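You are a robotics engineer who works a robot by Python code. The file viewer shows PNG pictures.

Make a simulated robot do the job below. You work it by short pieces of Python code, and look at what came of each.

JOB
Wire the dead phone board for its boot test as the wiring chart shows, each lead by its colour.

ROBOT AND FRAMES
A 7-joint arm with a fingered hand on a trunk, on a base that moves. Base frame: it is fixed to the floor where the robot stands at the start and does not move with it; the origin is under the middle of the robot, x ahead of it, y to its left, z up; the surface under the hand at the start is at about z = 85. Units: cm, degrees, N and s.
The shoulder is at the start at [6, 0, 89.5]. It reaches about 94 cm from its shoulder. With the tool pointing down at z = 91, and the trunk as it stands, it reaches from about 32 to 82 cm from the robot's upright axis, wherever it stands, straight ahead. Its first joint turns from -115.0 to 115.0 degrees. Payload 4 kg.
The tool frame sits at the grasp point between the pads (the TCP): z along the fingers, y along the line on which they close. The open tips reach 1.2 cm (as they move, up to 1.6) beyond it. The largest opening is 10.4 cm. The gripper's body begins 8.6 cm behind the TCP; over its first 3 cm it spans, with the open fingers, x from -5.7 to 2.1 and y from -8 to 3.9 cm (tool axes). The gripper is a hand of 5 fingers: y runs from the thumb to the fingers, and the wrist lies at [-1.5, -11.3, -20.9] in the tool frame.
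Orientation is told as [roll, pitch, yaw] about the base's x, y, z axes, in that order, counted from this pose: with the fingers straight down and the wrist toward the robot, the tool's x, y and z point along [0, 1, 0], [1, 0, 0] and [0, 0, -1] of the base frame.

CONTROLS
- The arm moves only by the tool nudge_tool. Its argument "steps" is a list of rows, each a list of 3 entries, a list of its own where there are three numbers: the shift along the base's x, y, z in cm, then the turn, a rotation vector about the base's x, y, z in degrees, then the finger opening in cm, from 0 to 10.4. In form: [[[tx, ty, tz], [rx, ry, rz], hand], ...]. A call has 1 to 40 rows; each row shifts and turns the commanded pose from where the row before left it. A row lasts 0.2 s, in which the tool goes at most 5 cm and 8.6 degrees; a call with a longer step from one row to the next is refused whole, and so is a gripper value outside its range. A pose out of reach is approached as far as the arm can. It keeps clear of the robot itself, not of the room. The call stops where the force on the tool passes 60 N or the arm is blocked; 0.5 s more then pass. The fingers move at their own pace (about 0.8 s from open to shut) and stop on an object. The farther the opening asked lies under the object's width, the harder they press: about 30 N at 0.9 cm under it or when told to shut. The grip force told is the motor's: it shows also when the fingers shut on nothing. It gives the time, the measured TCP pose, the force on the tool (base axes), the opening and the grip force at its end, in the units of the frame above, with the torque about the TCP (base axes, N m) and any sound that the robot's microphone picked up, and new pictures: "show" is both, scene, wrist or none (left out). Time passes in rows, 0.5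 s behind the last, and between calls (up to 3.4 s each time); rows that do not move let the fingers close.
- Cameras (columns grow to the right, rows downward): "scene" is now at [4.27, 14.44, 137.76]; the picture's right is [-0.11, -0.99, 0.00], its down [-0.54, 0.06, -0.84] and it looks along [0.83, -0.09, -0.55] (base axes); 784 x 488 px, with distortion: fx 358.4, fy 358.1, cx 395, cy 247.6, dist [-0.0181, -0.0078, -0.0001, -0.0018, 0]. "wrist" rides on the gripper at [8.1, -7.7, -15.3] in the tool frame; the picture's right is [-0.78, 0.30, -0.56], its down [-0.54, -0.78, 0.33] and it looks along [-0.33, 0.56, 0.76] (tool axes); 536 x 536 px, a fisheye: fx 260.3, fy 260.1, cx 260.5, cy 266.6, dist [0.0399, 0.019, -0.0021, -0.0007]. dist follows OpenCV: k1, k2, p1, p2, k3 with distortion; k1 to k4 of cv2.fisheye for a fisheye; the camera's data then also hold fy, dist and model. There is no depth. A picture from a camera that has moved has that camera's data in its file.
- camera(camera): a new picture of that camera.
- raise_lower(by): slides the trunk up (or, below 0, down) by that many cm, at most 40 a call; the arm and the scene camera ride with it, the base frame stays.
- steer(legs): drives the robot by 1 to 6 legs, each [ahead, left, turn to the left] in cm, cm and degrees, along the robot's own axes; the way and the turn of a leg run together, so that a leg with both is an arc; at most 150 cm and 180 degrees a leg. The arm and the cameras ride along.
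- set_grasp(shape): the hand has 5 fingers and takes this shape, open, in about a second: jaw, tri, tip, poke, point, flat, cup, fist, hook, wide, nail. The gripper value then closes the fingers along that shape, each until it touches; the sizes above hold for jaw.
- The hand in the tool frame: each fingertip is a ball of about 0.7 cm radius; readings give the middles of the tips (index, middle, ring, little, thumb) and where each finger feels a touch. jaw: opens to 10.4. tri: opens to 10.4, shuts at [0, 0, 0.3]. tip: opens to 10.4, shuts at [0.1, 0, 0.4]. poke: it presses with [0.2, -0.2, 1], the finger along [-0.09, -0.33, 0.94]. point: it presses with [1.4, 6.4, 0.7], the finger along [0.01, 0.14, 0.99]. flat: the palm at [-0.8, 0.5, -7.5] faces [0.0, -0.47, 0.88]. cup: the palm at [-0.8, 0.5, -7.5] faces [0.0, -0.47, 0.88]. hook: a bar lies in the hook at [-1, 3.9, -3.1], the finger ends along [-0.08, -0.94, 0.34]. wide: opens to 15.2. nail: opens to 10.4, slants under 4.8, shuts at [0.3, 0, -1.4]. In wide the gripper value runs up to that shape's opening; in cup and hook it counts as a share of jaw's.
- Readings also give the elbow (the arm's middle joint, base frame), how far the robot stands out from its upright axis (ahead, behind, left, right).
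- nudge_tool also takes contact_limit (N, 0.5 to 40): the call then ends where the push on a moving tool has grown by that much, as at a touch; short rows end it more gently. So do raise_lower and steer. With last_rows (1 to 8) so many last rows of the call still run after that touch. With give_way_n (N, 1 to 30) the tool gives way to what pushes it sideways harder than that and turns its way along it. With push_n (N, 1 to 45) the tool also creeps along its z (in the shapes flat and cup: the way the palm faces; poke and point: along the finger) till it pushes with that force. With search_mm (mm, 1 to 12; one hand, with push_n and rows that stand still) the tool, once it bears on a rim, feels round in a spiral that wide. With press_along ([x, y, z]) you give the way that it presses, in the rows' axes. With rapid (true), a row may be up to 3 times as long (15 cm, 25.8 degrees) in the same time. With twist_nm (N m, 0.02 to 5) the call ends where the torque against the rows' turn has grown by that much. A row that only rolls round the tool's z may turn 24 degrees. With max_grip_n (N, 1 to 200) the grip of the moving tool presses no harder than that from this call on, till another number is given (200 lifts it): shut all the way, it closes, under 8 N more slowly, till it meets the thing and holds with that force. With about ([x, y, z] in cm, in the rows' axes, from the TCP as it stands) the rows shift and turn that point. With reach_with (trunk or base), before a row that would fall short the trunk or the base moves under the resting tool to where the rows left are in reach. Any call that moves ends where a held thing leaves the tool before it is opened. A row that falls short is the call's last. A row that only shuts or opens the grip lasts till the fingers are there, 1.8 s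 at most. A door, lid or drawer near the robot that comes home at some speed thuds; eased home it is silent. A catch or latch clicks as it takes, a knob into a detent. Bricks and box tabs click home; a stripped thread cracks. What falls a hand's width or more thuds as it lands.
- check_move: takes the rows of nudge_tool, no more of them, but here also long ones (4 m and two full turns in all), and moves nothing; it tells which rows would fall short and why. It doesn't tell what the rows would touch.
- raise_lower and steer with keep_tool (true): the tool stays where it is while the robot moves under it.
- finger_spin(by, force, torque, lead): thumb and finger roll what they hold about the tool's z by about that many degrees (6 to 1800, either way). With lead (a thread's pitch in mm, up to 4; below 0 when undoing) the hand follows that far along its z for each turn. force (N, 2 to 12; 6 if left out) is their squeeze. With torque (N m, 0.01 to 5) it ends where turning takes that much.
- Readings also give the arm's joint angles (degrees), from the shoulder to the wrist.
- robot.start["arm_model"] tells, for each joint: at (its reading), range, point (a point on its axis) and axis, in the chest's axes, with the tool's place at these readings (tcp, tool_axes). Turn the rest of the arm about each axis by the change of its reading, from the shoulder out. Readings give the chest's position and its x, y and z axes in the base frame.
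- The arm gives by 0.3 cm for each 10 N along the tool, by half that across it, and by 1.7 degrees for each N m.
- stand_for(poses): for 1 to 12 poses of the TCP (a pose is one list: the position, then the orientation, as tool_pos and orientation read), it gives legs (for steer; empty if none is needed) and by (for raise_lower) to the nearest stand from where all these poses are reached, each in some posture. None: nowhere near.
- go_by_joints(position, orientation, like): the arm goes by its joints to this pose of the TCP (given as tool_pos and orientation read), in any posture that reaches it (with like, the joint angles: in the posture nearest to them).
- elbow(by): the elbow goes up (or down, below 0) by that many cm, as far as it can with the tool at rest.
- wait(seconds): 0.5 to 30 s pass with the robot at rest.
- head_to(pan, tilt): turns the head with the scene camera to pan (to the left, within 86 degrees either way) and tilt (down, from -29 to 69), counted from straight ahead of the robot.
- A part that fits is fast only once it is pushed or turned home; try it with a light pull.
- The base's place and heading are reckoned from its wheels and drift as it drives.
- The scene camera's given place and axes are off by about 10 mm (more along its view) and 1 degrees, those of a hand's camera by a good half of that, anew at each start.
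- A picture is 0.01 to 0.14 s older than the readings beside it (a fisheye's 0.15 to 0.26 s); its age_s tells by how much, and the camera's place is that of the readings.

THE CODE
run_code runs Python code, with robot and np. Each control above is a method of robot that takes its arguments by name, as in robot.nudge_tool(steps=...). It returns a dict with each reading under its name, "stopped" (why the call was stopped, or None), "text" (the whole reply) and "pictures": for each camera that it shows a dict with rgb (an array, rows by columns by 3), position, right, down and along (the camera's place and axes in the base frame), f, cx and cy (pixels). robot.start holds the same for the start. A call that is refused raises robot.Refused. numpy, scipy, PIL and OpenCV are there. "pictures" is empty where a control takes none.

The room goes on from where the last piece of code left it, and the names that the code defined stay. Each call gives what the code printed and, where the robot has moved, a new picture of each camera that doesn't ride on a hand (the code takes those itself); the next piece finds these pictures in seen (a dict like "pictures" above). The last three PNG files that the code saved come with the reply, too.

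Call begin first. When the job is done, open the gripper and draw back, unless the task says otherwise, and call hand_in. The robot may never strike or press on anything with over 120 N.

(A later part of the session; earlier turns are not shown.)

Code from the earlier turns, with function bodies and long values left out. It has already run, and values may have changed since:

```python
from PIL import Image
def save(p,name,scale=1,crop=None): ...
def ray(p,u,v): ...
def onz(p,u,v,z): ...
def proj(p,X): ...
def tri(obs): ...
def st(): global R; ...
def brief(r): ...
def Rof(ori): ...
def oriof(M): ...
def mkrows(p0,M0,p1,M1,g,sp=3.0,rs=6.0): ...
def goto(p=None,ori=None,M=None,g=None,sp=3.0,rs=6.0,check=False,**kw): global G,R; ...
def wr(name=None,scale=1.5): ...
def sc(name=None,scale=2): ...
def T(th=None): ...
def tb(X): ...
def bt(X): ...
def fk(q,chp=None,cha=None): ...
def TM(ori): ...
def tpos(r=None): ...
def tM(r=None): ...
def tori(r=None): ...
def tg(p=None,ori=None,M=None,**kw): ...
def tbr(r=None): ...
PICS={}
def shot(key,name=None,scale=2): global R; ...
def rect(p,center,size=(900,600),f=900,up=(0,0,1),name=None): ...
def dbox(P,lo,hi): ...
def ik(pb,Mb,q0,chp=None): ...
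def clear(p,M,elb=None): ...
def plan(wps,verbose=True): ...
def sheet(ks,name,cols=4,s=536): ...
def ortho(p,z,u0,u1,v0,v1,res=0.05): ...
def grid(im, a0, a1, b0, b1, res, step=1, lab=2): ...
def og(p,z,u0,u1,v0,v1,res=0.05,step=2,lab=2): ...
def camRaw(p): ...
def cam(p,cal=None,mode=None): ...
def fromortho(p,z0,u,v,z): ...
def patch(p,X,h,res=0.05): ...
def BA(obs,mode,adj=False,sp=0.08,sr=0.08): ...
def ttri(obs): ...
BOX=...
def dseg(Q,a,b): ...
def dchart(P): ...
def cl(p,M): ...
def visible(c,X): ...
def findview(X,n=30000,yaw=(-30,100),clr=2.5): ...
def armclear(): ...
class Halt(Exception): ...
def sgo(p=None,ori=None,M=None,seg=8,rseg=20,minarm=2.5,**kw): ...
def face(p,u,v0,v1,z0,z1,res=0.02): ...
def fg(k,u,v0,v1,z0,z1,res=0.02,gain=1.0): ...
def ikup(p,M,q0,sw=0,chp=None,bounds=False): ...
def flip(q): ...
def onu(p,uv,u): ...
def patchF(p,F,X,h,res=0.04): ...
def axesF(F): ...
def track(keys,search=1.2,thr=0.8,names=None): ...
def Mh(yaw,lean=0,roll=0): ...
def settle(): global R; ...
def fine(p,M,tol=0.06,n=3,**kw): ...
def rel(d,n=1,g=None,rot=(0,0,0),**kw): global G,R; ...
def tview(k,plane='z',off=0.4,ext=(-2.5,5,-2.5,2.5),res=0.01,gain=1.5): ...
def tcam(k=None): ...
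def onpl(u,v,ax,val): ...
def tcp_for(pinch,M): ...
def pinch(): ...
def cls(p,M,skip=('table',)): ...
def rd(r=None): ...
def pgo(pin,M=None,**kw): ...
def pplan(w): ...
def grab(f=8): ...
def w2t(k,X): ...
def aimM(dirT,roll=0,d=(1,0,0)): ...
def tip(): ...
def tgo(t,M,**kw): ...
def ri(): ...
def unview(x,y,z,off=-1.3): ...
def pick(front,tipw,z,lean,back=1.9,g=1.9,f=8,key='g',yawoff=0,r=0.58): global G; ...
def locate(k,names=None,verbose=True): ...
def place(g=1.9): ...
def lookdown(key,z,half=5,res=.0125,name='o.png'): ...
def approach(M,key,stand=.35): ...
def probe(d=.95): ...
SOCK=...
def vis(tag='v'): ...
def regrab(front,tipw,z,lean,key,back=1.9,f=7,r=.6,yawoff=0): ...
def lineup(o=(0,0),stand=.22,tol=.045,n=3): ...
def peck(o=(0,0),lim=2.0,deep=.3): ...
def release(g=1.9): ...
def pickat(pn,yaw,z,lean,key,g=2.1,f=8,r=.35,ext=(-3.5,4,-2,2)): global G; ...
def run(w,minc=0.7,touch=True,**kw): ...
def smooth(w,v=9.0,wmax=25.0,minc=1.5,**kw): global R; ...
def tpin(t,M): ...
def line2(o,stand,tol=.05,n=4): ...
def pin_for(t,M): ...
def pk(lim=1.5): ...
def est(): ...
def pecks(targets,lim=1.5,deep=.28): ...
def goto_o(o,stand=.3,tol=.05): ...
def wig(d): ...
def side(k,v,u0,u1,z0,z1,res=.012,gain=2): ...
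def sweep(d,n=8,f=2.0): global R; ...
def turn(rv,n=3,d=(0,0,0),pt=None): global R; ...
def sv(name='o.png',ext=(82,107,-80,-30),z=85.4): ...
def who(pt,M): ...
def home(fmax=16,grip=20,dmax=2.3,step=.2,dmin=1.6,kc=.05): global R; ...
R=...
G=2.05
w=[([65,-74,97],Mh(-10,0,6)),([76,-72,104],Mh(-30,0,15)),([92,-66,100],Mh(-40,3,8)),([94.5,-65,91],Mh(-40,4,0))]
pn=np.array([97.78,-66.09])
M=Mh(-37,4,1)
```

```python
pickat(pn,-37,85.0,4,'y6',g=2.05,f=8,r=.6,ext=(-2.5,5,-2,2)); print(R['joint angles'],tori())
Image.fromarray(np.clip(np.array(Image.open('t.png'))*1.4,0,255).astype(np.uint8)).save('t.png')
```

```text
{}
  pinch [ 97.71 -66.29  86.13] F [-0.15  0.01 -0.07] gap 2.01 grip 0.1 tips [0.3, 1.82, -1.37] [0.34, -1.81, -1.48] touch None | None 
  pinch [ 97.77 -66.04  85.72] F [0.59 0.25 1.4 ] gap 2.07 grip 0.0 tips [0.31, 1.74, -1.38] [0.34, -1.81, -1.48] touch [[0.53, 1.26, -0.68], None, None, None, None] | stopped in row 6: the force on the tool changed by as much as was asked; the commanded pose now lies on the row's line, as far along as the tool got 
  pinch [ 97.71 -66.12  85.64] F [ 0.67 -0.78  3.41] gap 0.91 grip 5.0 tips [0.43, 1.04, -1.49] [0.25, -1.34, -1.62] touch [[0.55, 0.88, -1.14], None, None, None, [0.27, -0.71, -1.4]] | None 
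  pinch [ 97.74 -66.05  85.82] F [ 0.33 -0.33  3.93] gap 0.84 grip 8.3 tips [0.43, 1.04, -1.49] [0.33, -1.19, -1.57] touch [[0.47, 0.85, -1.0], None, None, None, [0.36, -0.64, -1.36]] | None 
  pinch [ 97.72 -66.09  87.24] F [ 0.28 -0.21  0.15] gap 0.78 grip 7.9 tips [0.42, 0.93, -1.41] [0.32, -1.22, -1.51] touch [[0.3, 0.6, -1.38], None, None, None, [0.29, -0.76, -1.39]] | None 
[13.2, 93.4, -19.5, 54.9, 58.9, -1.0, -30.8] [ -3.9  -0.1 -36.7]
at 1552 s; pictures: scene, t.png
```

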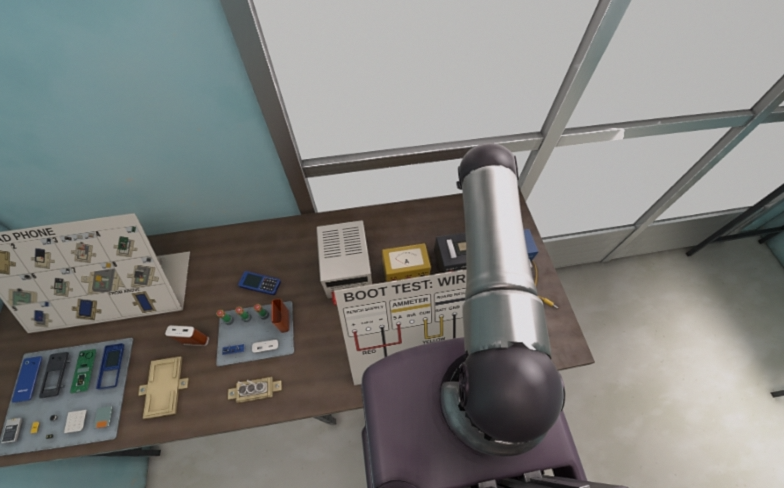

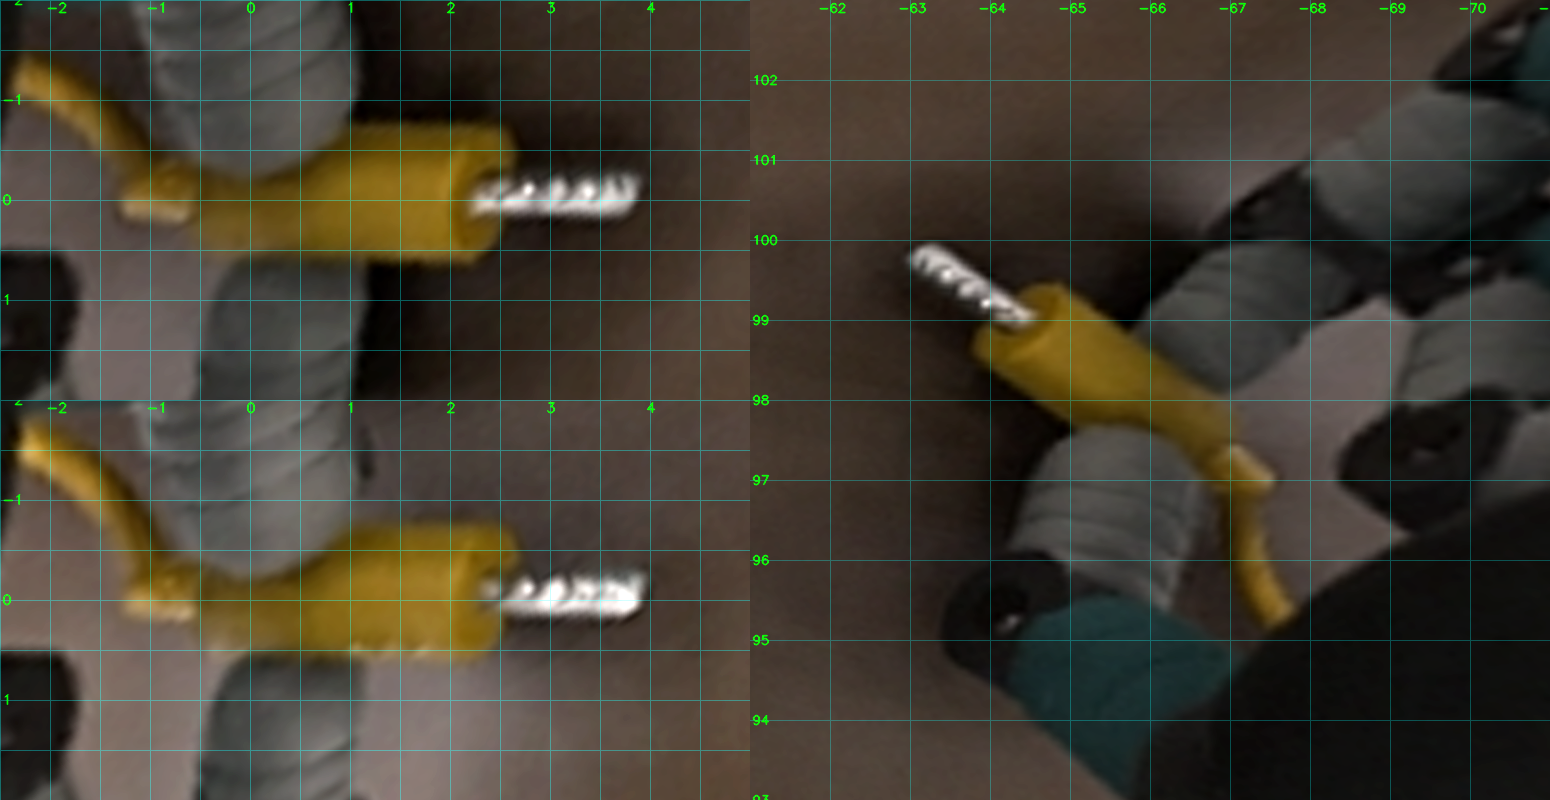

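```python
w=[([96,-66.5,92],Mh(-38,4,8)),([91,-68,100],Mh(-48,4,16)),([82,-71,112],Mh(-65,4,20)),([73,-68,117],Mh(-85,5,20)),([74.5,-56,113],Mh(-90,7,18))]
run(w,minc=1.5,touch=False,sp=1.4)
shot('y7'); save(PICS['y7'],'w.png',2); rd()
Image.fromarray(np.vstack([tview(k_,off=-1.3,ext=(-2.5,5,-1.5,1.5),gain=g_) for k_,g_ in [('y6a',1.6),('y7',1.1)]])).save('t.png')
```

```text
[ 95.97 -67.02  90.6 ] [ -4.  -8. -38.] clear (3.4, 'table') ikerr 0.0 q [ 21.  83.  -3.  70.  37. -20. -24.]
[ 91.01 -68.65  98.66] [ -4. -16. -48.] clear (6.5, 'fl') ikerr 0.0 q [ 21.  71.  -3.  89.  39. -35. -18.]
[ 81.86 -71.71 110.7 ] [ -4. -20. -65.] clear (8.8, 'fl') ikerr 0.0 q [ 19.  51.  -8. 108.  56. -39. -21.]
[ 72.6  -68.62 115.7 ] [ -5. -20. -85.] clear (9.5, 'chart') ikerr 0.0 q [ 15.  39.  -6. 119.  85. -48. -31.]
[ 74.   -56.53 111.7 ] [ -7. -18. -90.] clear (6.0, 'chart') ikerr 0.0 q [  5.  46.   3. 115. 105. -61. -29.]
   at [ 96.   -66.52  92.04] q [23.1, 83.2, -0.4, 70.2, 38.2, -21.4, -28.1] arm (11.7, 'chart') gap 0.76
   at [ 90.77 -68.06  99.96] q [24.6, 70.9, 1.0, 89.3, 38.4, -36.8, -21.0] arm (10.1, 'chart') gap 0.76
   at [ 82.33 -70.85 112.13] q [23.7, 51.0, -2.3, 107.5, 56.8, -41.9, -24.6] arm (15.5, 'chart') gap 0.76
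   at [ 72.63 -68.17 116.84] q [19.9, 39.6, -2.3, 119.3, 82.3, -49.9, -30.3] arm (19.1, 'chart') gap 0.77
   at [ 74.64 -55.82 113.14] q [7.8, 46.4, 7.2, 114.8, 103.4, -63.6, -29.2] arm (17.2, 'chart') gap 0.77
  pinch [ 74.65 -55.84 113.15] F [-0.31 -0.19 -0.22] gap 0.77 grip 7.9 tips [0.36, 0.89, -1.38] [0.26, -1.32, -1.48] touch [[0.33, 0.44, -1.34], None, None, None, [0.34, -0.7, -1.41]] | None
at 1564 s; pictures: scene, w.png, t.png
```

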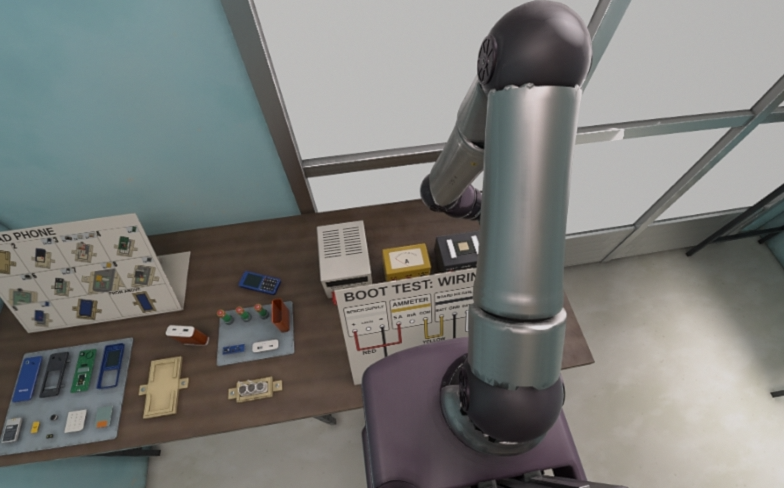

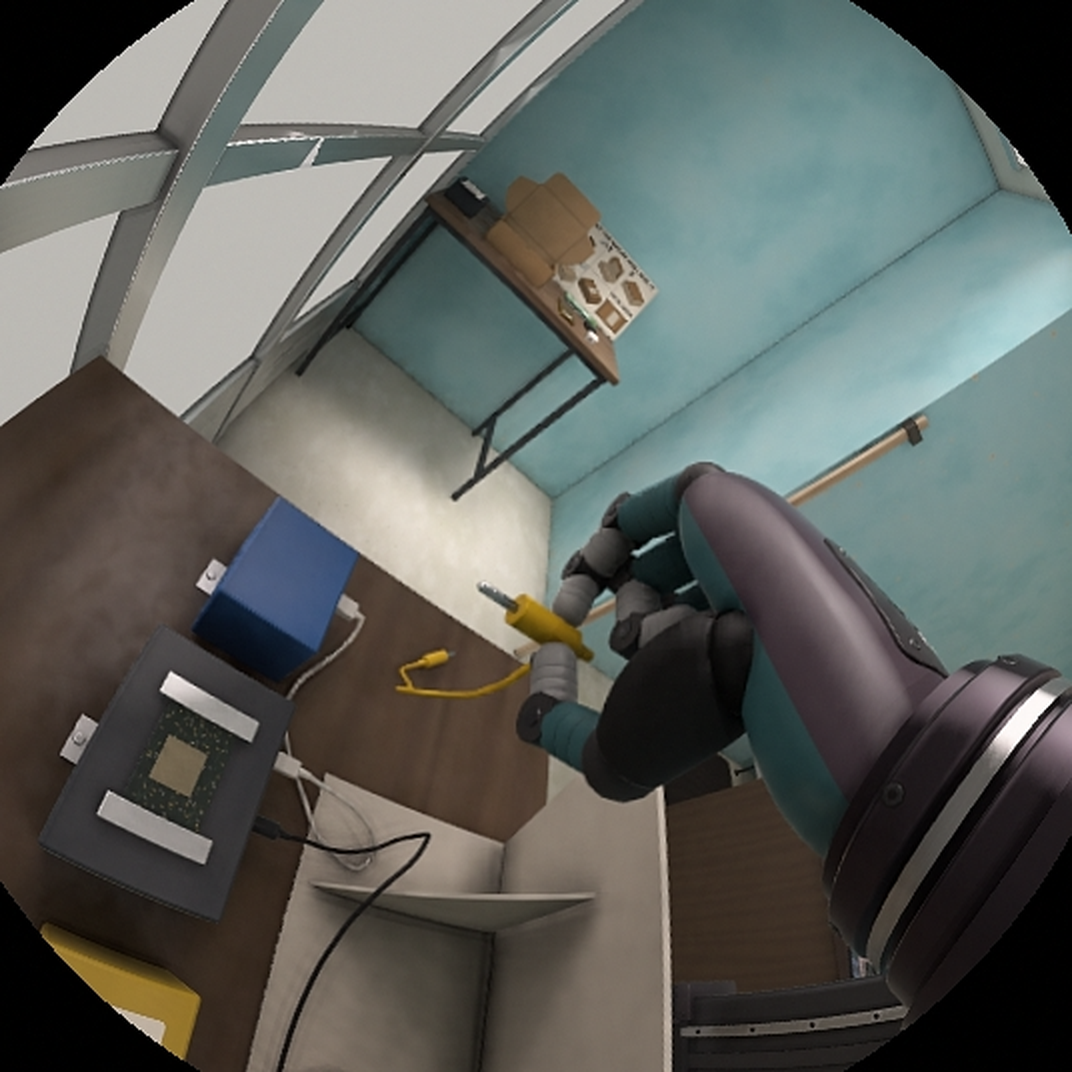

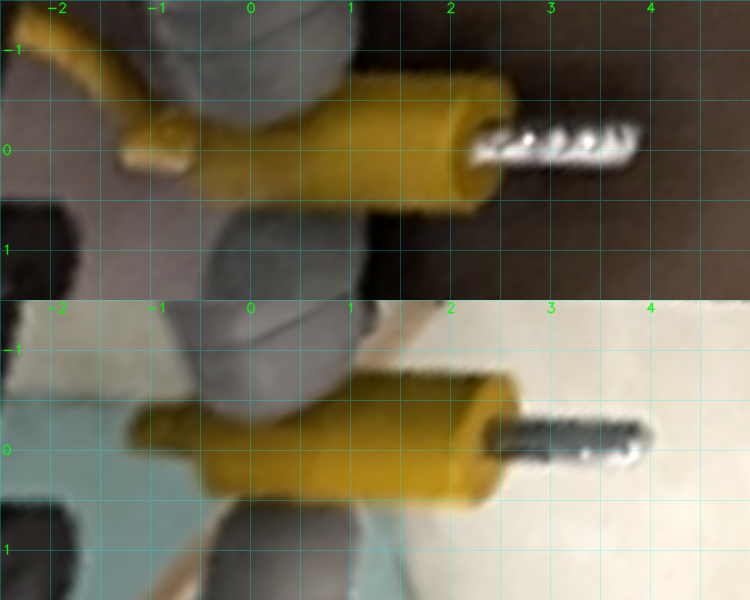

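```python
S=np.array(SOCK['BATT']); tipT=unview(3.97,-.1,-1.42); print(tipT)
M=Mh(-90.5,3.5,17); pf=pin_for(S+[-.45,0,.05],M); print(pf)
w=[([73.8,-49.5,104],Mh(-90,8,17)),([pf[0]+.2,-47.2,96],Mh(-90,6,17)),([pf[0],pf[1]+.3,92],M)]
run(w,minc=1.0,minarm=1.5,sp=1.0,rs=3); shot('y8'); save(PICS['y8'],'w.png',2)
tg(tcp_for(pf,M),M=M,sp=.5,contact_limit=2); settle(); ri(); print(armclear())
assert not R['stopped']
goto_o((0,.07),stand=.33); locate(list(PICS)[-1]); ri()
rel([1.2,0,0],22,contact_limit=2); rel([0,0,0],3); F=tb(R['mean force']); e,k=est(); print(e,F,R['finger_gap'],R.get('touch'))
Image.fromarray(np.vstack([tview(k_,off=-1.3,ext=(-2.5,5,-1.5,1.5),gain=1.3) for k_ in ['y8',list(PICS)[-2],k]])).save('t.png')
```

```text
[ 4.01 -0.16 -1.42]
[ 72.27 -47.17  88.97]
[ 73.27 -50.   102.7 ] [ -8. -17. -90.] clear (2.7, 'chart') ikerr 0.0 q [  0.  62.  10. 109. 105. -65. -18.]
[ 71.99 -47.71  94.68] [ -6. -17. -90.] clear (2.5, 'chart') ikerr 0.0 q [ -4.  75.   9. 104. 101. -63.  -7.]
[ 71.85 -47.38  90.66] [ -4. -17. -90.] clear (1.4, 'chart') ikerr 0.0 q [ -6.  82.   8. 100.  99. -61.  -1.]
   at [ 73.74 -49.49 104.05] q [0.6, 61.8, 9.5, 109.6, 104.1, -64.8, -16.9] arm (9.5, 'chart') gap 0.75
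   at [ 72.38 -47.27  95.83] q [-3.5, 75.2, 8.6, 104.1, 100.3, -62.4, -6.0] arm (2.8, 'chart') gap 0.75
   at [ 72.5  -46.87  92.23] q [-5.0, 81.4, 7.8, 99.8, 98.2, -61.4, -1.3] arm (1.7, 'chart') gap 0.75
  tip-S [-0.44  0.03  0.06] F [ 0.19  0.03 -0.23] gap 0.58 grip 8.1 touch [[0.38, 0.42, -1.29], None, None, None, [0.23, -0.62, -1.38]] | None []
(1.5, 'chart')
  at [-0.29  0.04  0.09]
  loc v78 5 adj [ 0.02 -0.   -0.03] [ 0.15  0.05 -0.1 ] res 0.13
  tip-S [-0.24 -0.03  0.17] F [-0.05  0.31 -0.33] gap 0.58 grip 8.4 touch [[0.3, 0.35, -1.29], None, None, None, [0.23, -0.74, -1.31]] | None []
[0.18 0.14 0.07] [-0.69 -0.46  0.32] 0.57 [[0.36, 0.35, -1.25], None, None, None, [0.2, -0.68, -1.33]]
at 1587 s; pictures: scene, w.png, t.png
```

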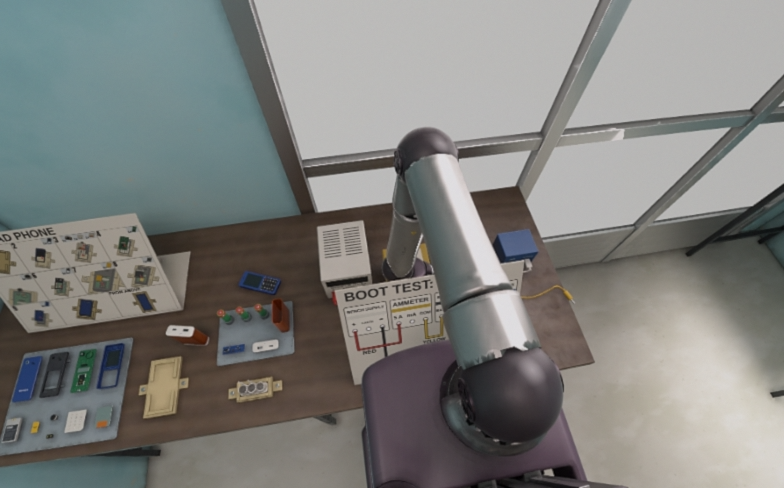

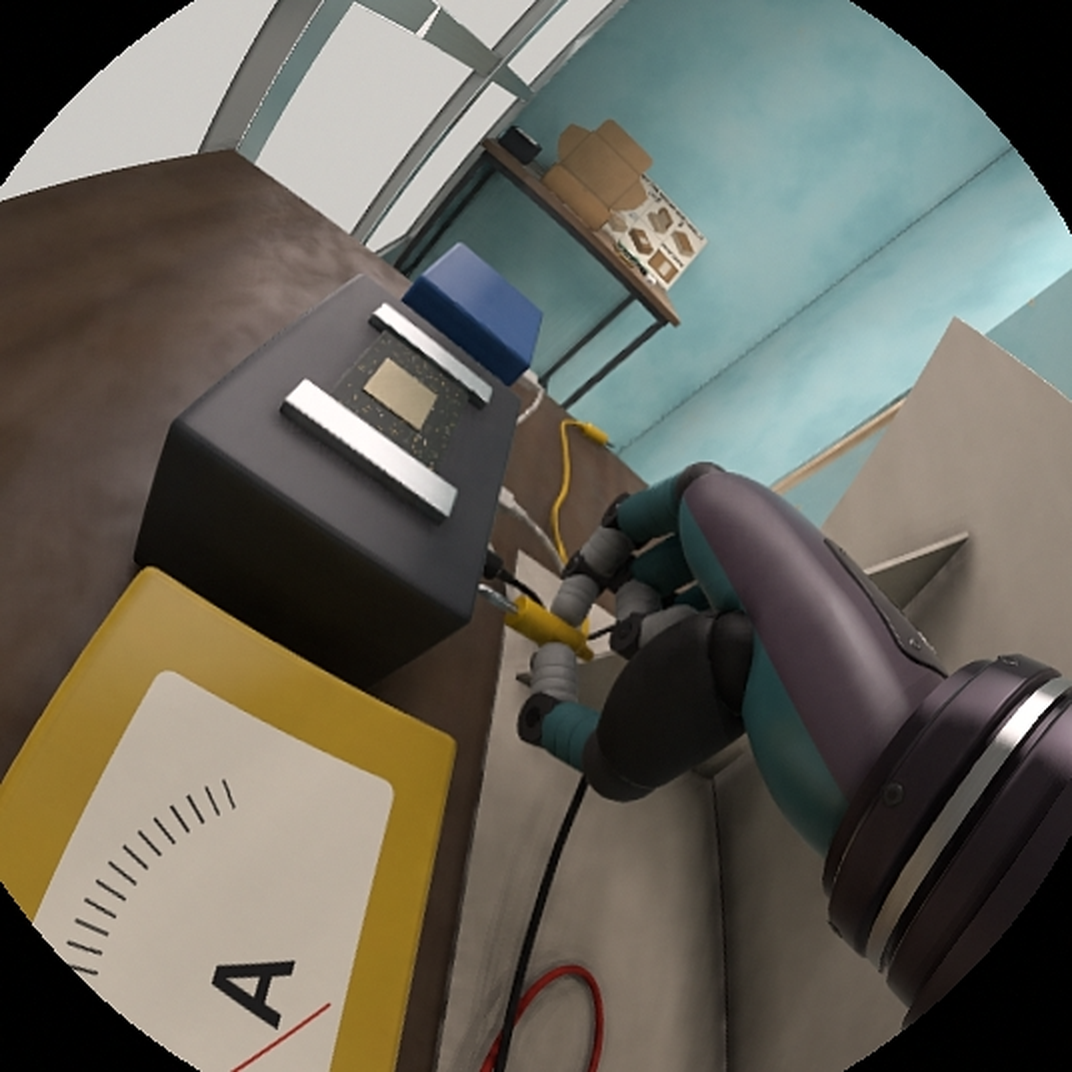

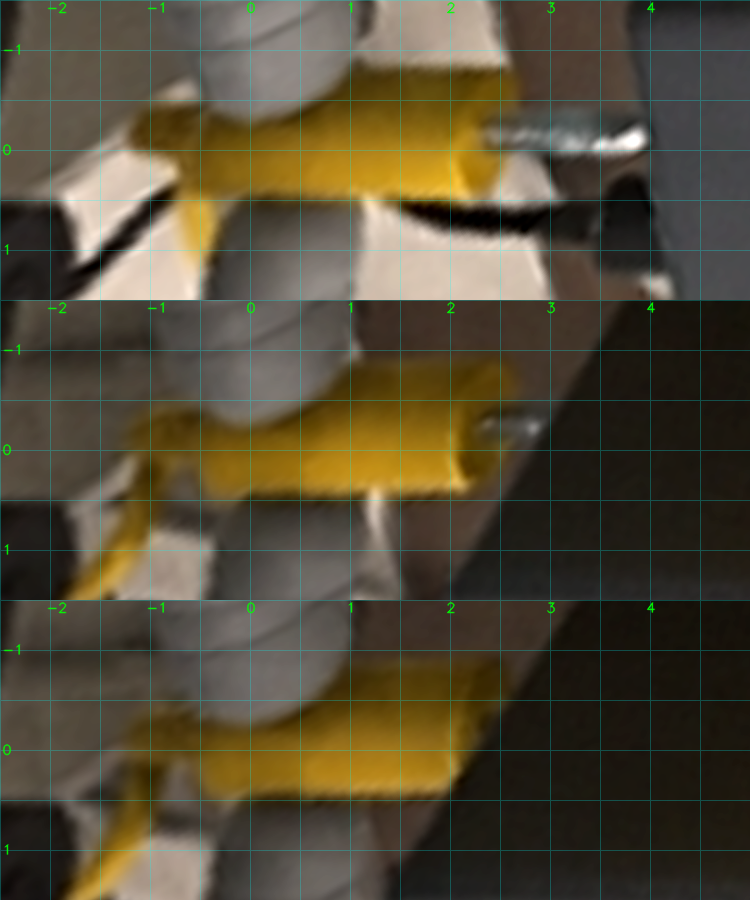

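```python
e,F=sweep([0,-.25,0],6,f=2.0)
if e[0]<.35: e,F=sweep([0,-.15,.08],5,f=2.5)
e,F=sweep([0,0,0],3,f=3.0); e,k=est(); print(e)
Image.fromarray(np.vstack([tview(k_,off=-1.3,ext=(-2.5,5,-1.5,1.5),gain=1.3) for k_ in [k]])).save('t.png')
```

```text
[ 0.14 -0.1   0.02] F [-2.22  0.22 -0.07] gap 0.57 [0.37, 0.36, -1.29] None
   [ 0.54 -0.36  0.19] F [-0.77  0.03 -0.29] gap 0.57 [0.34, 0.29, -1.25] None
   [ 0.59 -0.38  0.22] F [-2.52  0.14  0.17] gap 0.57 [0.33, 0.41, -1.33] None
[ 0.64 -0.25  0.15]
at 1593 s; pictures: scene, t.png
```

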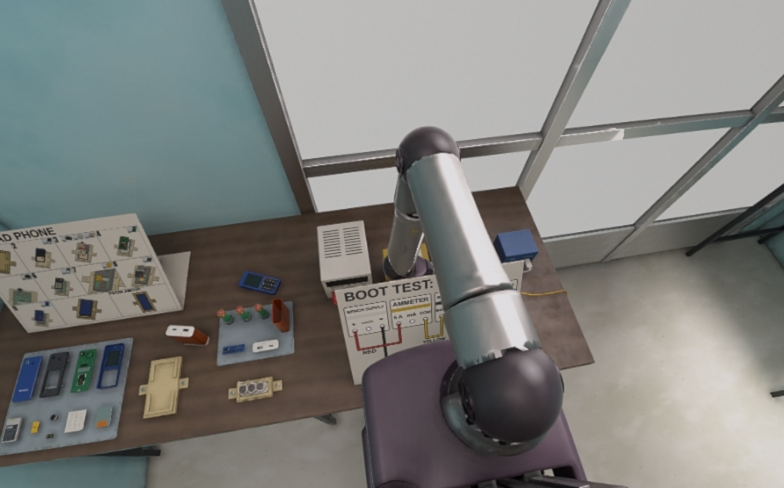

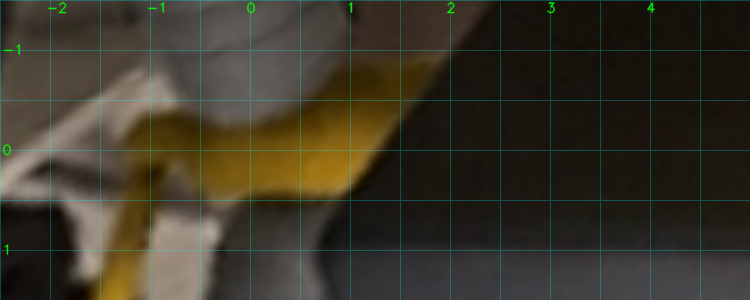

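```python
for i in range(3):
    rel([-.35,.05,0],2); rel([0,0,0],2); ri()
M=tM(); p=pinch()
w=[([72.3,-46.8,93],Mh(-90,5,17)),([72.6,-43,97],Mh(-90,7,13)),([73,-38,101],Mh(-90,8,8))]
run(w,minc=.8,minarm=1.2,sp=.7,rs=3)
shot('y9'); save(PICS['y9'],'w.png',2); rd()
Image.fromarray(np.vstack([tview(k_,off=-1.3,ext=(-2.5,5,-1.5,1.5),gain=g_) for k_,g_ in [('y6a',1.6),('y9',1.2)]])).save('t.png')
```

```text
tip-S [ 0.35 -0.21  0.13] F [-0.09  0.21 -0.02] gap 0.57 grip 7.6 touch [[0.31, 0.38, -1.28], None, None, None, [0.23, -0.69, -1.33]] | None []
  tip-S [ 0.05 -0.21  0.1 ] F [ 0.09 -0.35 -0.2 ] gap 0.57 grip 8.1 touch [[0.38, 0.4, -1.34], None, None, None, [0.23, -0.66, -1.45]] | None []
  tip-S [-0.48 -0.38  0.17] F [-0.2  -0.1   0.32] gap 0.57 grip 7.5 touch [[0.26, 0.49, -1.26], None, None, None, [0.24, -0.69, -1.44]] | None []
[ 71.84 -47.31  91.68] [ -5. -17. -90.] clear (1.4, 'chart') ikerr 0.0 q [ -5.  80.   9. 100.  99. -63.  -4.]
[ 72.1  -43.41  95.66] [ -7. -13. -90.] clear (2.5, 'chart') ikerr 0.0 q [ -4.  73.  14. 104. 105. -64.  -9.]
[ 72.47 -38.29  99.64] [ -8.  -8. -90.] clear (2.2, 'chart') ikerr 0.0 q [ -4.  66.  20. 106. 111. -66. -14.]
   at [ 72.3  -46.47  93.04] q [-4.7, 80.3, 8.8, 100.2, 99.5, -62.8, -3.7] arm (1.9, 'chart') gap 0.57
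   at [ 72.78 -43.11  96.86] q [-3.8, 72.8, 13.5, 104.1, 103.8, -63.7, -9.0] arm (4.4, 'chart') gap 0.55
   at [ 73.   -38.12 101.02] q [-3.2, 65.5, 20.3, 106.3, 110.8, -66.0, -14.3] arm (8.7, 'chart') gap 0.55
  pinch [ 73.   -38.12 101.03] F [-0.09 -0.23 -0.29] gap 0.55 grip 8.1 tips [0.38, 0.83, -1.22] [0.27, -1.11, -1.49] touch [[0.32, 0.52, -1.25], None, None, None, [0.18, -0.64, -1.34]] | None
at 1606 s; pictures: scene, w.png, t.png
```

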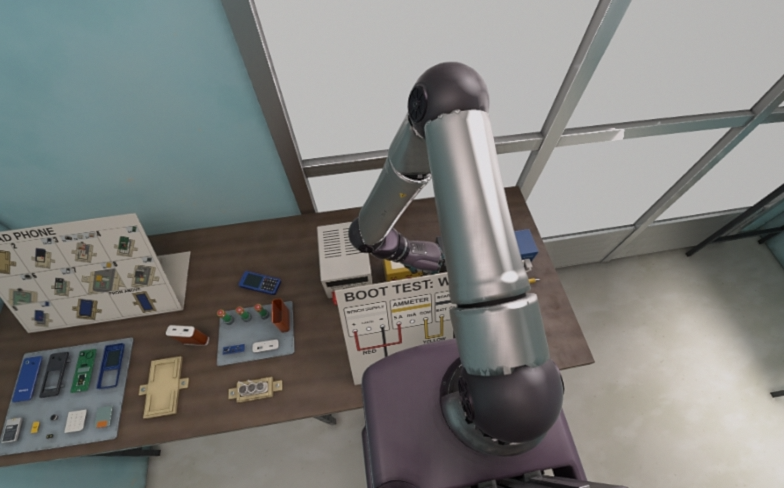

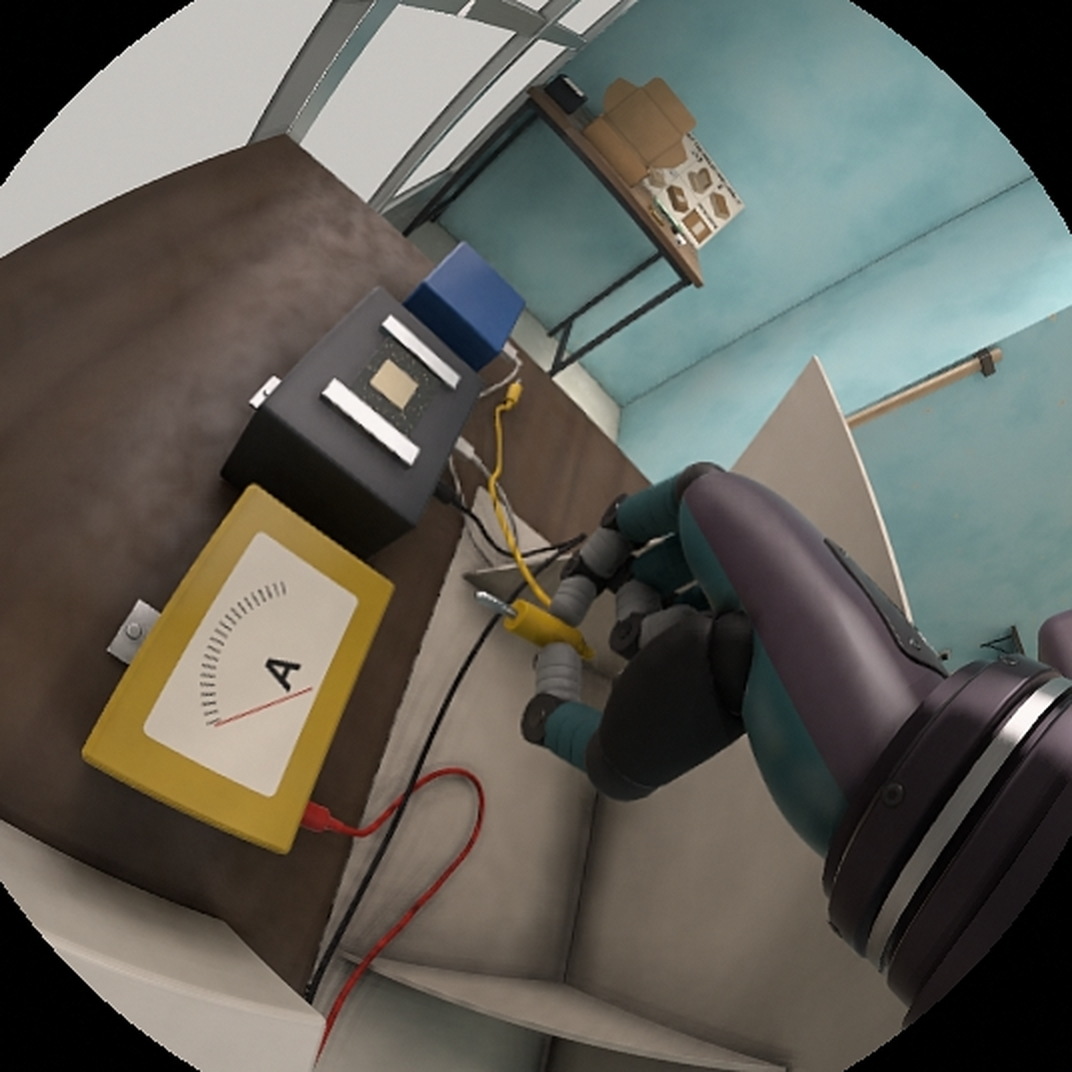

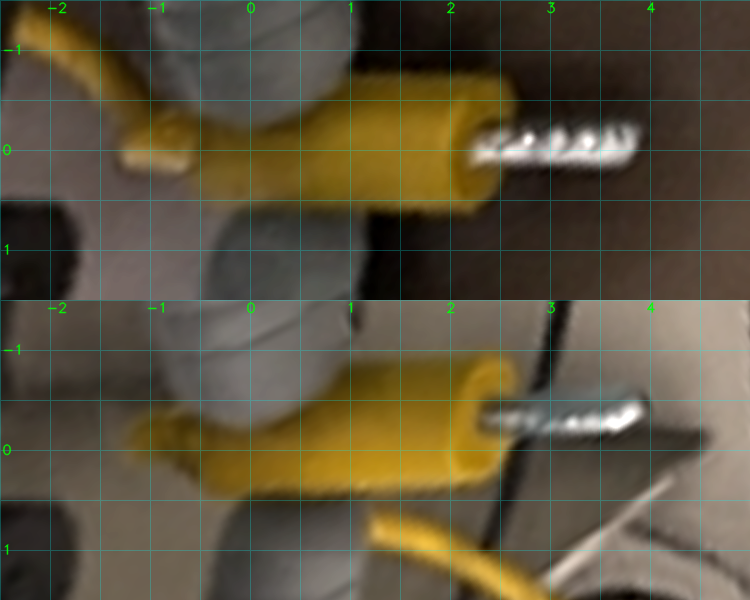

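```python
S=np.array(SOCK['COM']); tipT=unview(3.93,-.42,-1.36); print(tipT)
if abs(R['joint angles'][2])>10: R=robot.elbow(by=2); print(R['joint angles'])
M=Mh(-93.5,3.5,0); pf=pin_for(S+[-.45,0,.02],M); print(pf)
for dd in (-.45,1.8): print({k:round(v,1) for k,v in clear(S+[dd,0,0]-M@tipT,M).items() if v<2})
w=[([pf[0]+.2,pf[1],96.5],Mh(-92,7,4)),([pf[0],pf[1],92.5],Mh(-93.5,4.5,0))]
run(w,minc=1.0,minarm=1.2,sp=.7,rs=3); shot('y10'); save(PICS['y10'],'w.png',2)
Image.fromarray(np.vstack([tview(k_,off=-1.3,ext=(-2.5,5,-1.5,1.5),gain=1.2) for k_ in ['y9','y10']])).save('t.png'); pplan([(pf,M)])
```

```text
[ 3.95 -0.45 -1.36]
[-18.1, 62.5, 3.4, 106.4, 124.9, -53.7, -21.7]
[ 72.34 -39.08  88.98]
{}
{'amm': 0.3, 'fix': 1.3}
[ 72.02 -39.26  95.11] [ -7.  -4. -92.] clear (2.9, 'chart') ikerr 0.0 q [-17.  68.   2. 105. 122. -47. -18.]
[ 71.89 -39.15  91.08] [ -4.   0. -93.] clear (2.6, 'chart') ikerr 0.0 q [-17.  73.   0. 103. 119. -39. -12.]
   at [ 72.59 -38.96  96.46] q [-17.3, 68.2, 1.4, 105.3, 122.2, -45.9, -17.3] arm (5.6, 'chart') gap 0.6
   at [ 72.14 -38.95  92.82] q [-16.6, 73.0, 0.2, 103.9, 118.9, -38.9, -12.0] arm (3.3, 'chart') gap 0.6
[ 71.91 -39.15  87.55] [ -3.   0. -93.] clear (1.8, 'chart') ikerr 0.0 q [-18.  79.  -1. 100. 117. -37.  -8.]
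at 1612 s; pictures: scene, w.png, t.png
```

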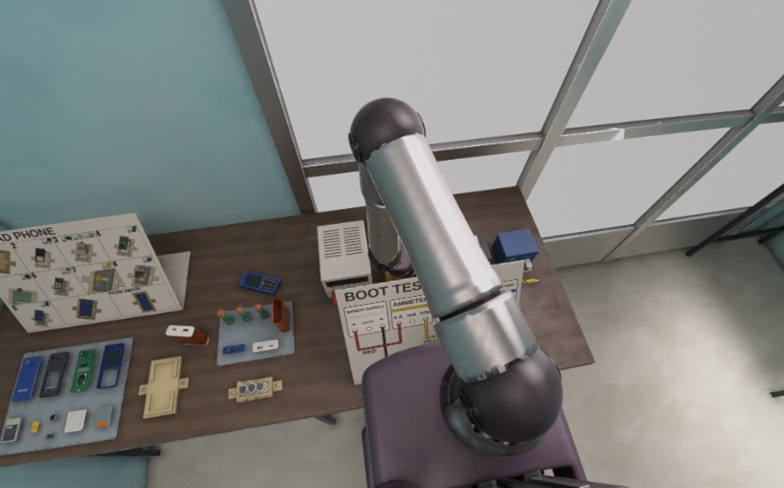

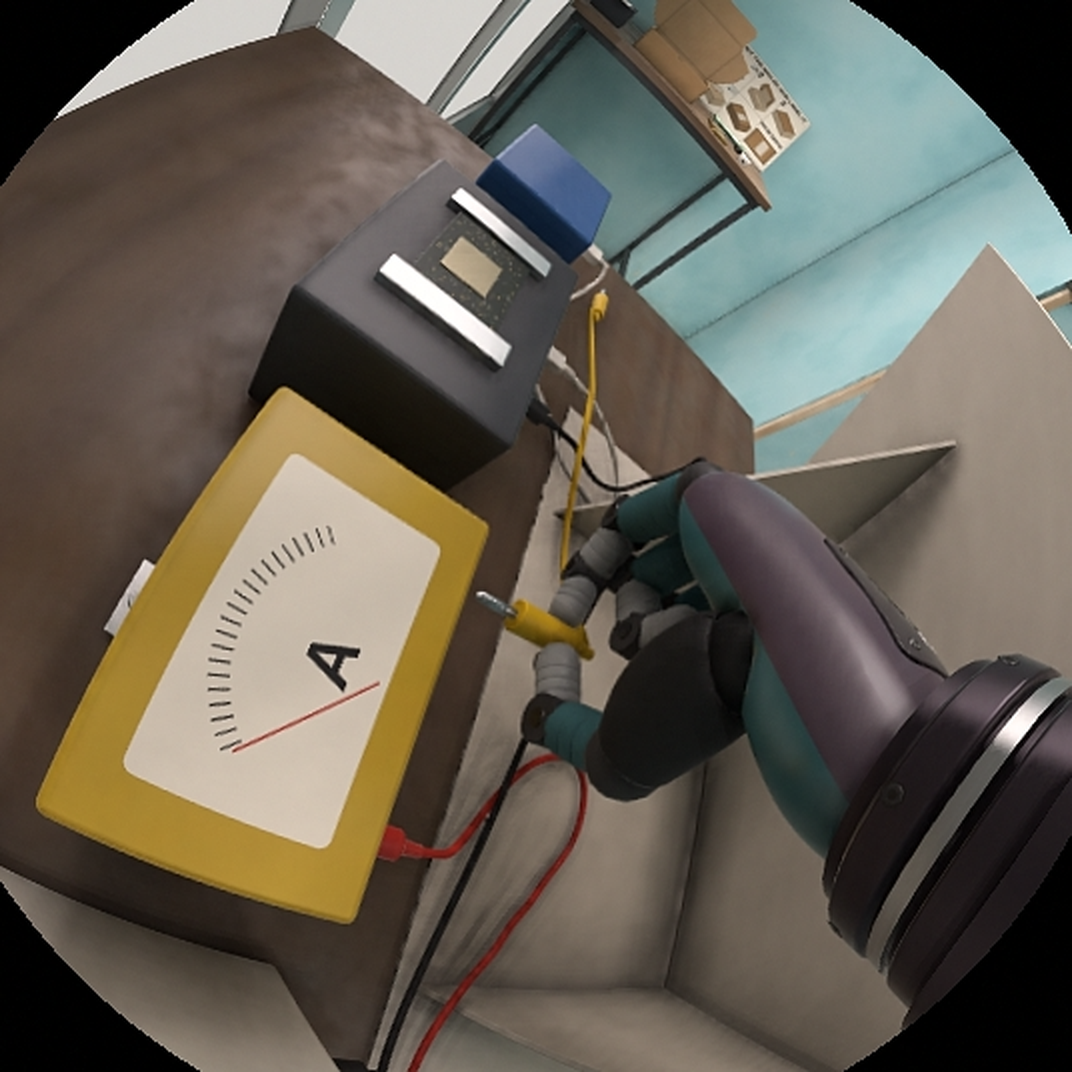

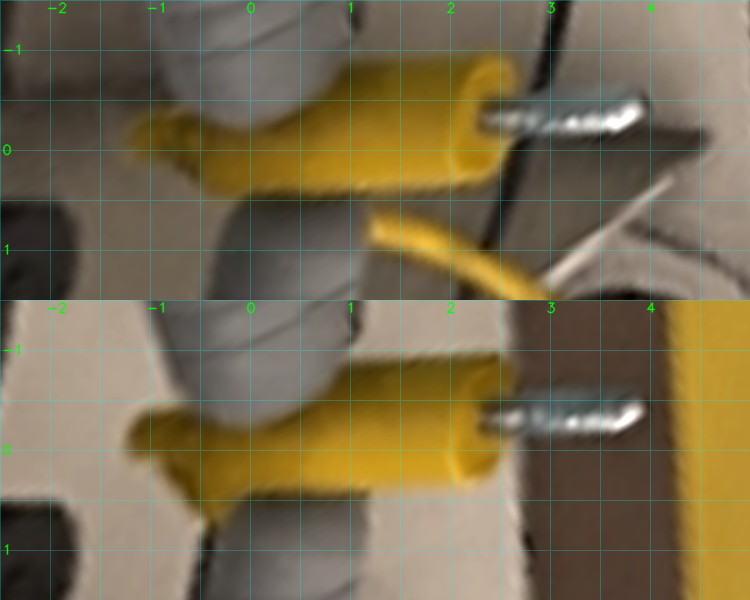

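```python
tg(tcp_for(pf,M),M=M,sp=.5,contact_limit=2); settle(); ri(); print(armclear())
goto_o((0,.03),stand=.33); locate(list(PICS)[-1]); ri()
rel([1.2,0,0],22,contact_limit=2); rel([0,0,0],3); F=tb(R['mean force']); e,k=est(); print(e,F,R['finger_gap'],R.get('touch'))
Image.fromarray(np.vstack([tview(k_,off=-1.3,ext=(-2.5,5,-1.5,1.5),gain=1.3) for k_ in ['y10',list(PICS)[-2],k]])).save('t.png')
```

```text
tip-S [-0.15 -0.07 -0.14] F [ 0.4   0.17 -0.19] gap 0.6 grip 7.8 touch [[0.25, 0.35, -1.22], None, None, None, [0.24, -0.65, -1.35]] | None []
(2.0, 'chart')
  at [-0.37  0.05 -0.06]
  loc v84 9 adj [ 0.11 -0.02  0.06] [ 0.07 -0.06 -0.06] res 0.11
  tip-S [-0.29  0.05  0.  ] F [-0.41  0.74 -0.2 ] gap 0.61 grip 7.8 touch [[0.22, 0.41, -1.16], None, None, None, [0.23, -0.7, -1.41]] | None []
[0.52 0.08 0.21] [-0.55  0.3   0.03] 0.55 [[0.23, 0.41, -1.21], None, None, None, [0.2, -0.69, -1.28]]
at 1626 s; pictures: scene, t.png
```

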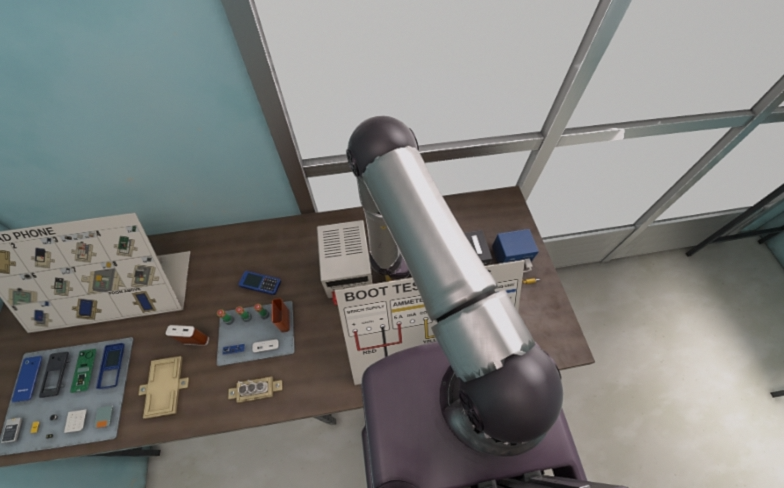

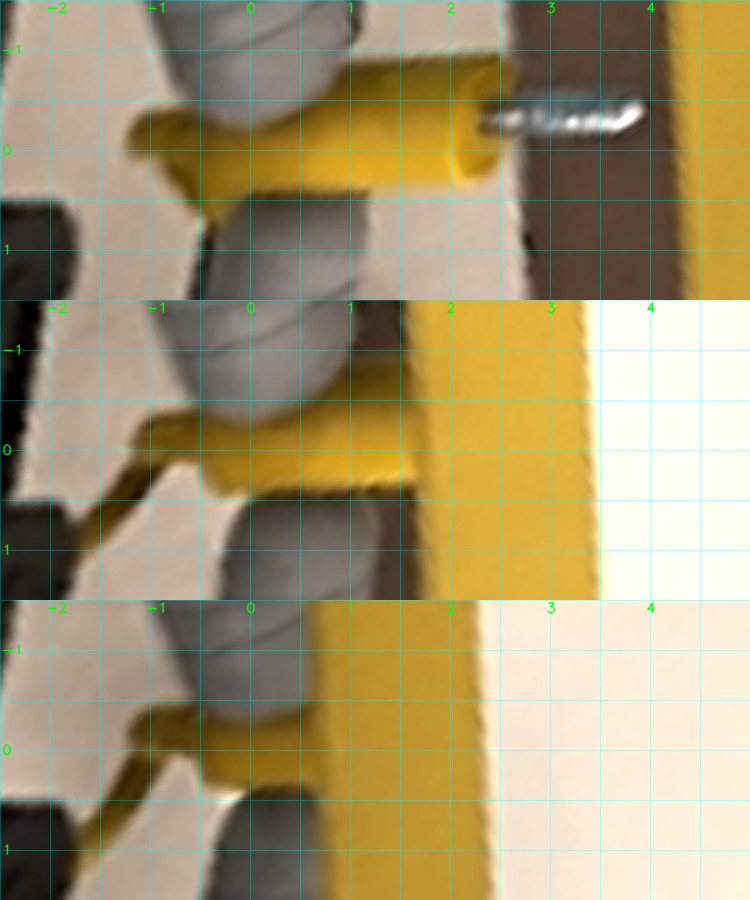

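```python
F=turn([0,0,1.5],d=[.25,0,0])
snap=home(); print(snap)
```

```text
rot [0, 0, 1.5] [ -3.5   0.1 -91.9] tip [ 0.64 -0.1   0.2 ] F [-3.23  0.83  0.27] T [-0.02 -0.06  0.06] gap 0.56 []
  d [ 0.78 -0.    0.07] F [-5.53 -0.73  1.01] gap 0.49 None [[0.36, 0.5, -1.11], None, None, None, [0.05, -0.63, -1.4]]
  d [ 1.1  -0.    0.06] F [-6.77 -0.14  0.42] gap 0.48 None [[0.33, 0.49, -1.07], None, None, None, [0.13, -0.57, -1.17]]
  d [1.14 0.15 0.07] F [-7.77  0.24  0.42] gap 0.49 None [[0.16, 0.33, -1.1], None, None, None, [0.14, -0.7, -1.26]]
  d [1.15 0.08 0.14] F [-9.67  1.12  0.94] gap 0.49 None [[0.2, 0.44, -1.13], None, None, None, [0.05, -0.7, -1.15]]
  d [1.19 0.07 0.19] F [-10.39   0.8    0.71] gap 0.49 None [[0.18, 0.48, -1.12], None, None, None, [0.12, -0.7, -1.15]]
  d [1.36 0.   0.15] F [-11.67   1.57   1.09] gap 0.49 None [[0.19, 0.42, -1.09], None, None, None, [0.02, -0.75, -1.27]]
  d [1.87 0.05 0.06] F [-9.1   1.11  0.77] gap 0.49 snap [[0.19, 0.39, -1.06], None, None, None, [0.07, -0.67, -1.27]]
  d [2.   0.3  0.14] F [-10.95  -0.16   0.32] gap 0.43 None [[0.2, 0.38, -1.18], None, None, None, [0.24, -0.67, -1.33]]
  d [2.04 0.31 0.17] F [-16.3    0.07  -0.69] gap 0.38 None [[0.24, 0.43, -1.03], None, None, None, [0.1, -0.69, -1.15]]
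True
at 1638 s; pictures: scene
```

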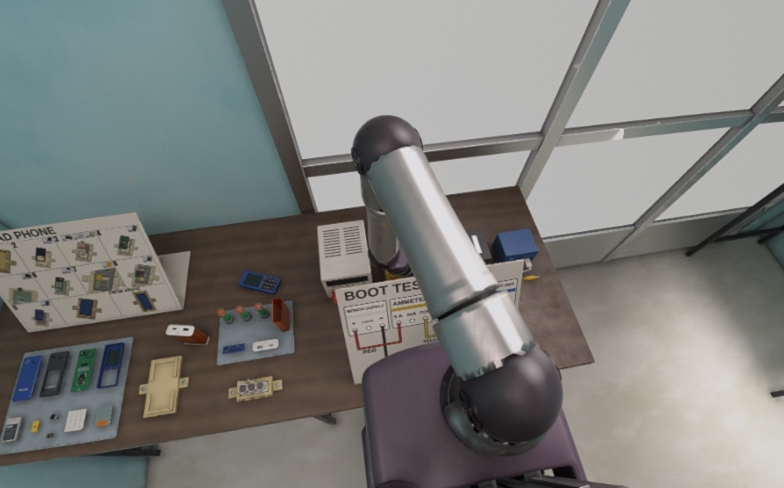

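```python
release(g=1.95)
rel([-.2,0,2.8],6,contact_limit=2.5); ri()
BOX['com']=([72.8,-39.55,88.05],[76.4,-38.35,89.25])
w=[([73.3,-39,97],Mh(-90,7,4)),([74,-52,101],Mh(-90,8,8)),([71,-66,101],Mh(-105,7,6)),([67,-72,96],Mh(-150,4,2))]
run(w,minc=1.0,minarm=1.2,sp=1.3)
shot('y11'); locate('y11'); save(PICS['y11'],'w.png',2)
Image.fromarray(np.clip(og(cam(PICS['y11']),85.6,62,79,-79,-58,0.02,1,1)*1.3,0,255).astype(np.uint8)).save('o.png'); print(tb(cam(PICS['y11'])['position']))
```

```text
tip-S [2.02 0.29 0.17] F [-10.72   1.97   0.13] gap 0.38 grip 20.1 touch [[0.18, 0.42, -1.07], None, None, None, [0.2, -0.74, -1.32]] | None []
  tip-S [1.87 0.1  0.27] F [-4.12  1.01 -0.13] gap 0.44 grip 19.9 touch [[0.13, 0.39, -0.98], None, None, None, [0.21, -0.7, -1.32]] | None []
  tip-S [1.83 0.12 0.3 ] F [-1.42 -0.18 -1.21] gap 0.44 grip 20.2 touch [[0.24, 0.42, -1.04], None, None, None, [0.21, -0.7, -1.27]] | None []
  tip-S [1.82 0.28 0.28] F [-0.37  0.16 -0.05] gap 2.05 grip 0.1 touch None | None []
  tip-S [1.45 0.24 0.45] F [-0.33  0.3   0.3 ] gap 2.05 grip 0.1 touch None | None []
  tip-S [1.28 0.39 3.37] F [ 0.41 -0.01 -0.3 ] gap 2.05 grip 0.1 touch None | None []
[ 72.8  -39.2   95.61] [ -7.  -4. -90.] clear (2.4, 'amm') ikerr 0.0 q [-16.  68.   2. 105. 121. -47. -19.]
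[ 73.47 -52.29  99.64] [ -8.  -8. -90.] clear (3.2, 'chart') ikerr 0.0 q [ -7.  63.  -7. 109. 113. -42. -26.]
[ 70.45 -66.11  99.62] [  -7.   -6. -105.] clear (1.8, 'chart') ikerr 0.0 q [ 12.  63. -12. 104. 115. -36. -35.]
[ 66.66 -71.7   94.58] [  -4.   -2. -150.] clear (3.2, 'chart') ikerr 0.0 q [ 32.  73.  -4.  83. 142. -52. -35.]
   at [ 73.04 -39.18  97.06] q [-16.7, 67.3, 1.6, 105.6, 120.6, -46.0, -18.6] arm (6.2, 'chart') gap 2.05
   at [ 74.21 -51.98 100.77] q [-6.5, 62.8, -7.5, 108.6, 112.9, -41.5, -26.4] arm (9.2, 'chart') gap 2.05
   at [ 70.91 -65.86 101.  ] q [11.3, 63.6, -12.9, 103.4, 116.2, -36.4, -34.9] arm (9.4, 'chart') gap 2.05
   at [ 66.93 -71.95  96.34] q [31.6, 72.7, -5.0, 84.0, 142.5, -51.6, -34.8] arm (9.4, 'chart') gap 2.05
[ 78.87 -76.27 109.54]
at 1669 s; pictures: scene, w.png, o.png
```

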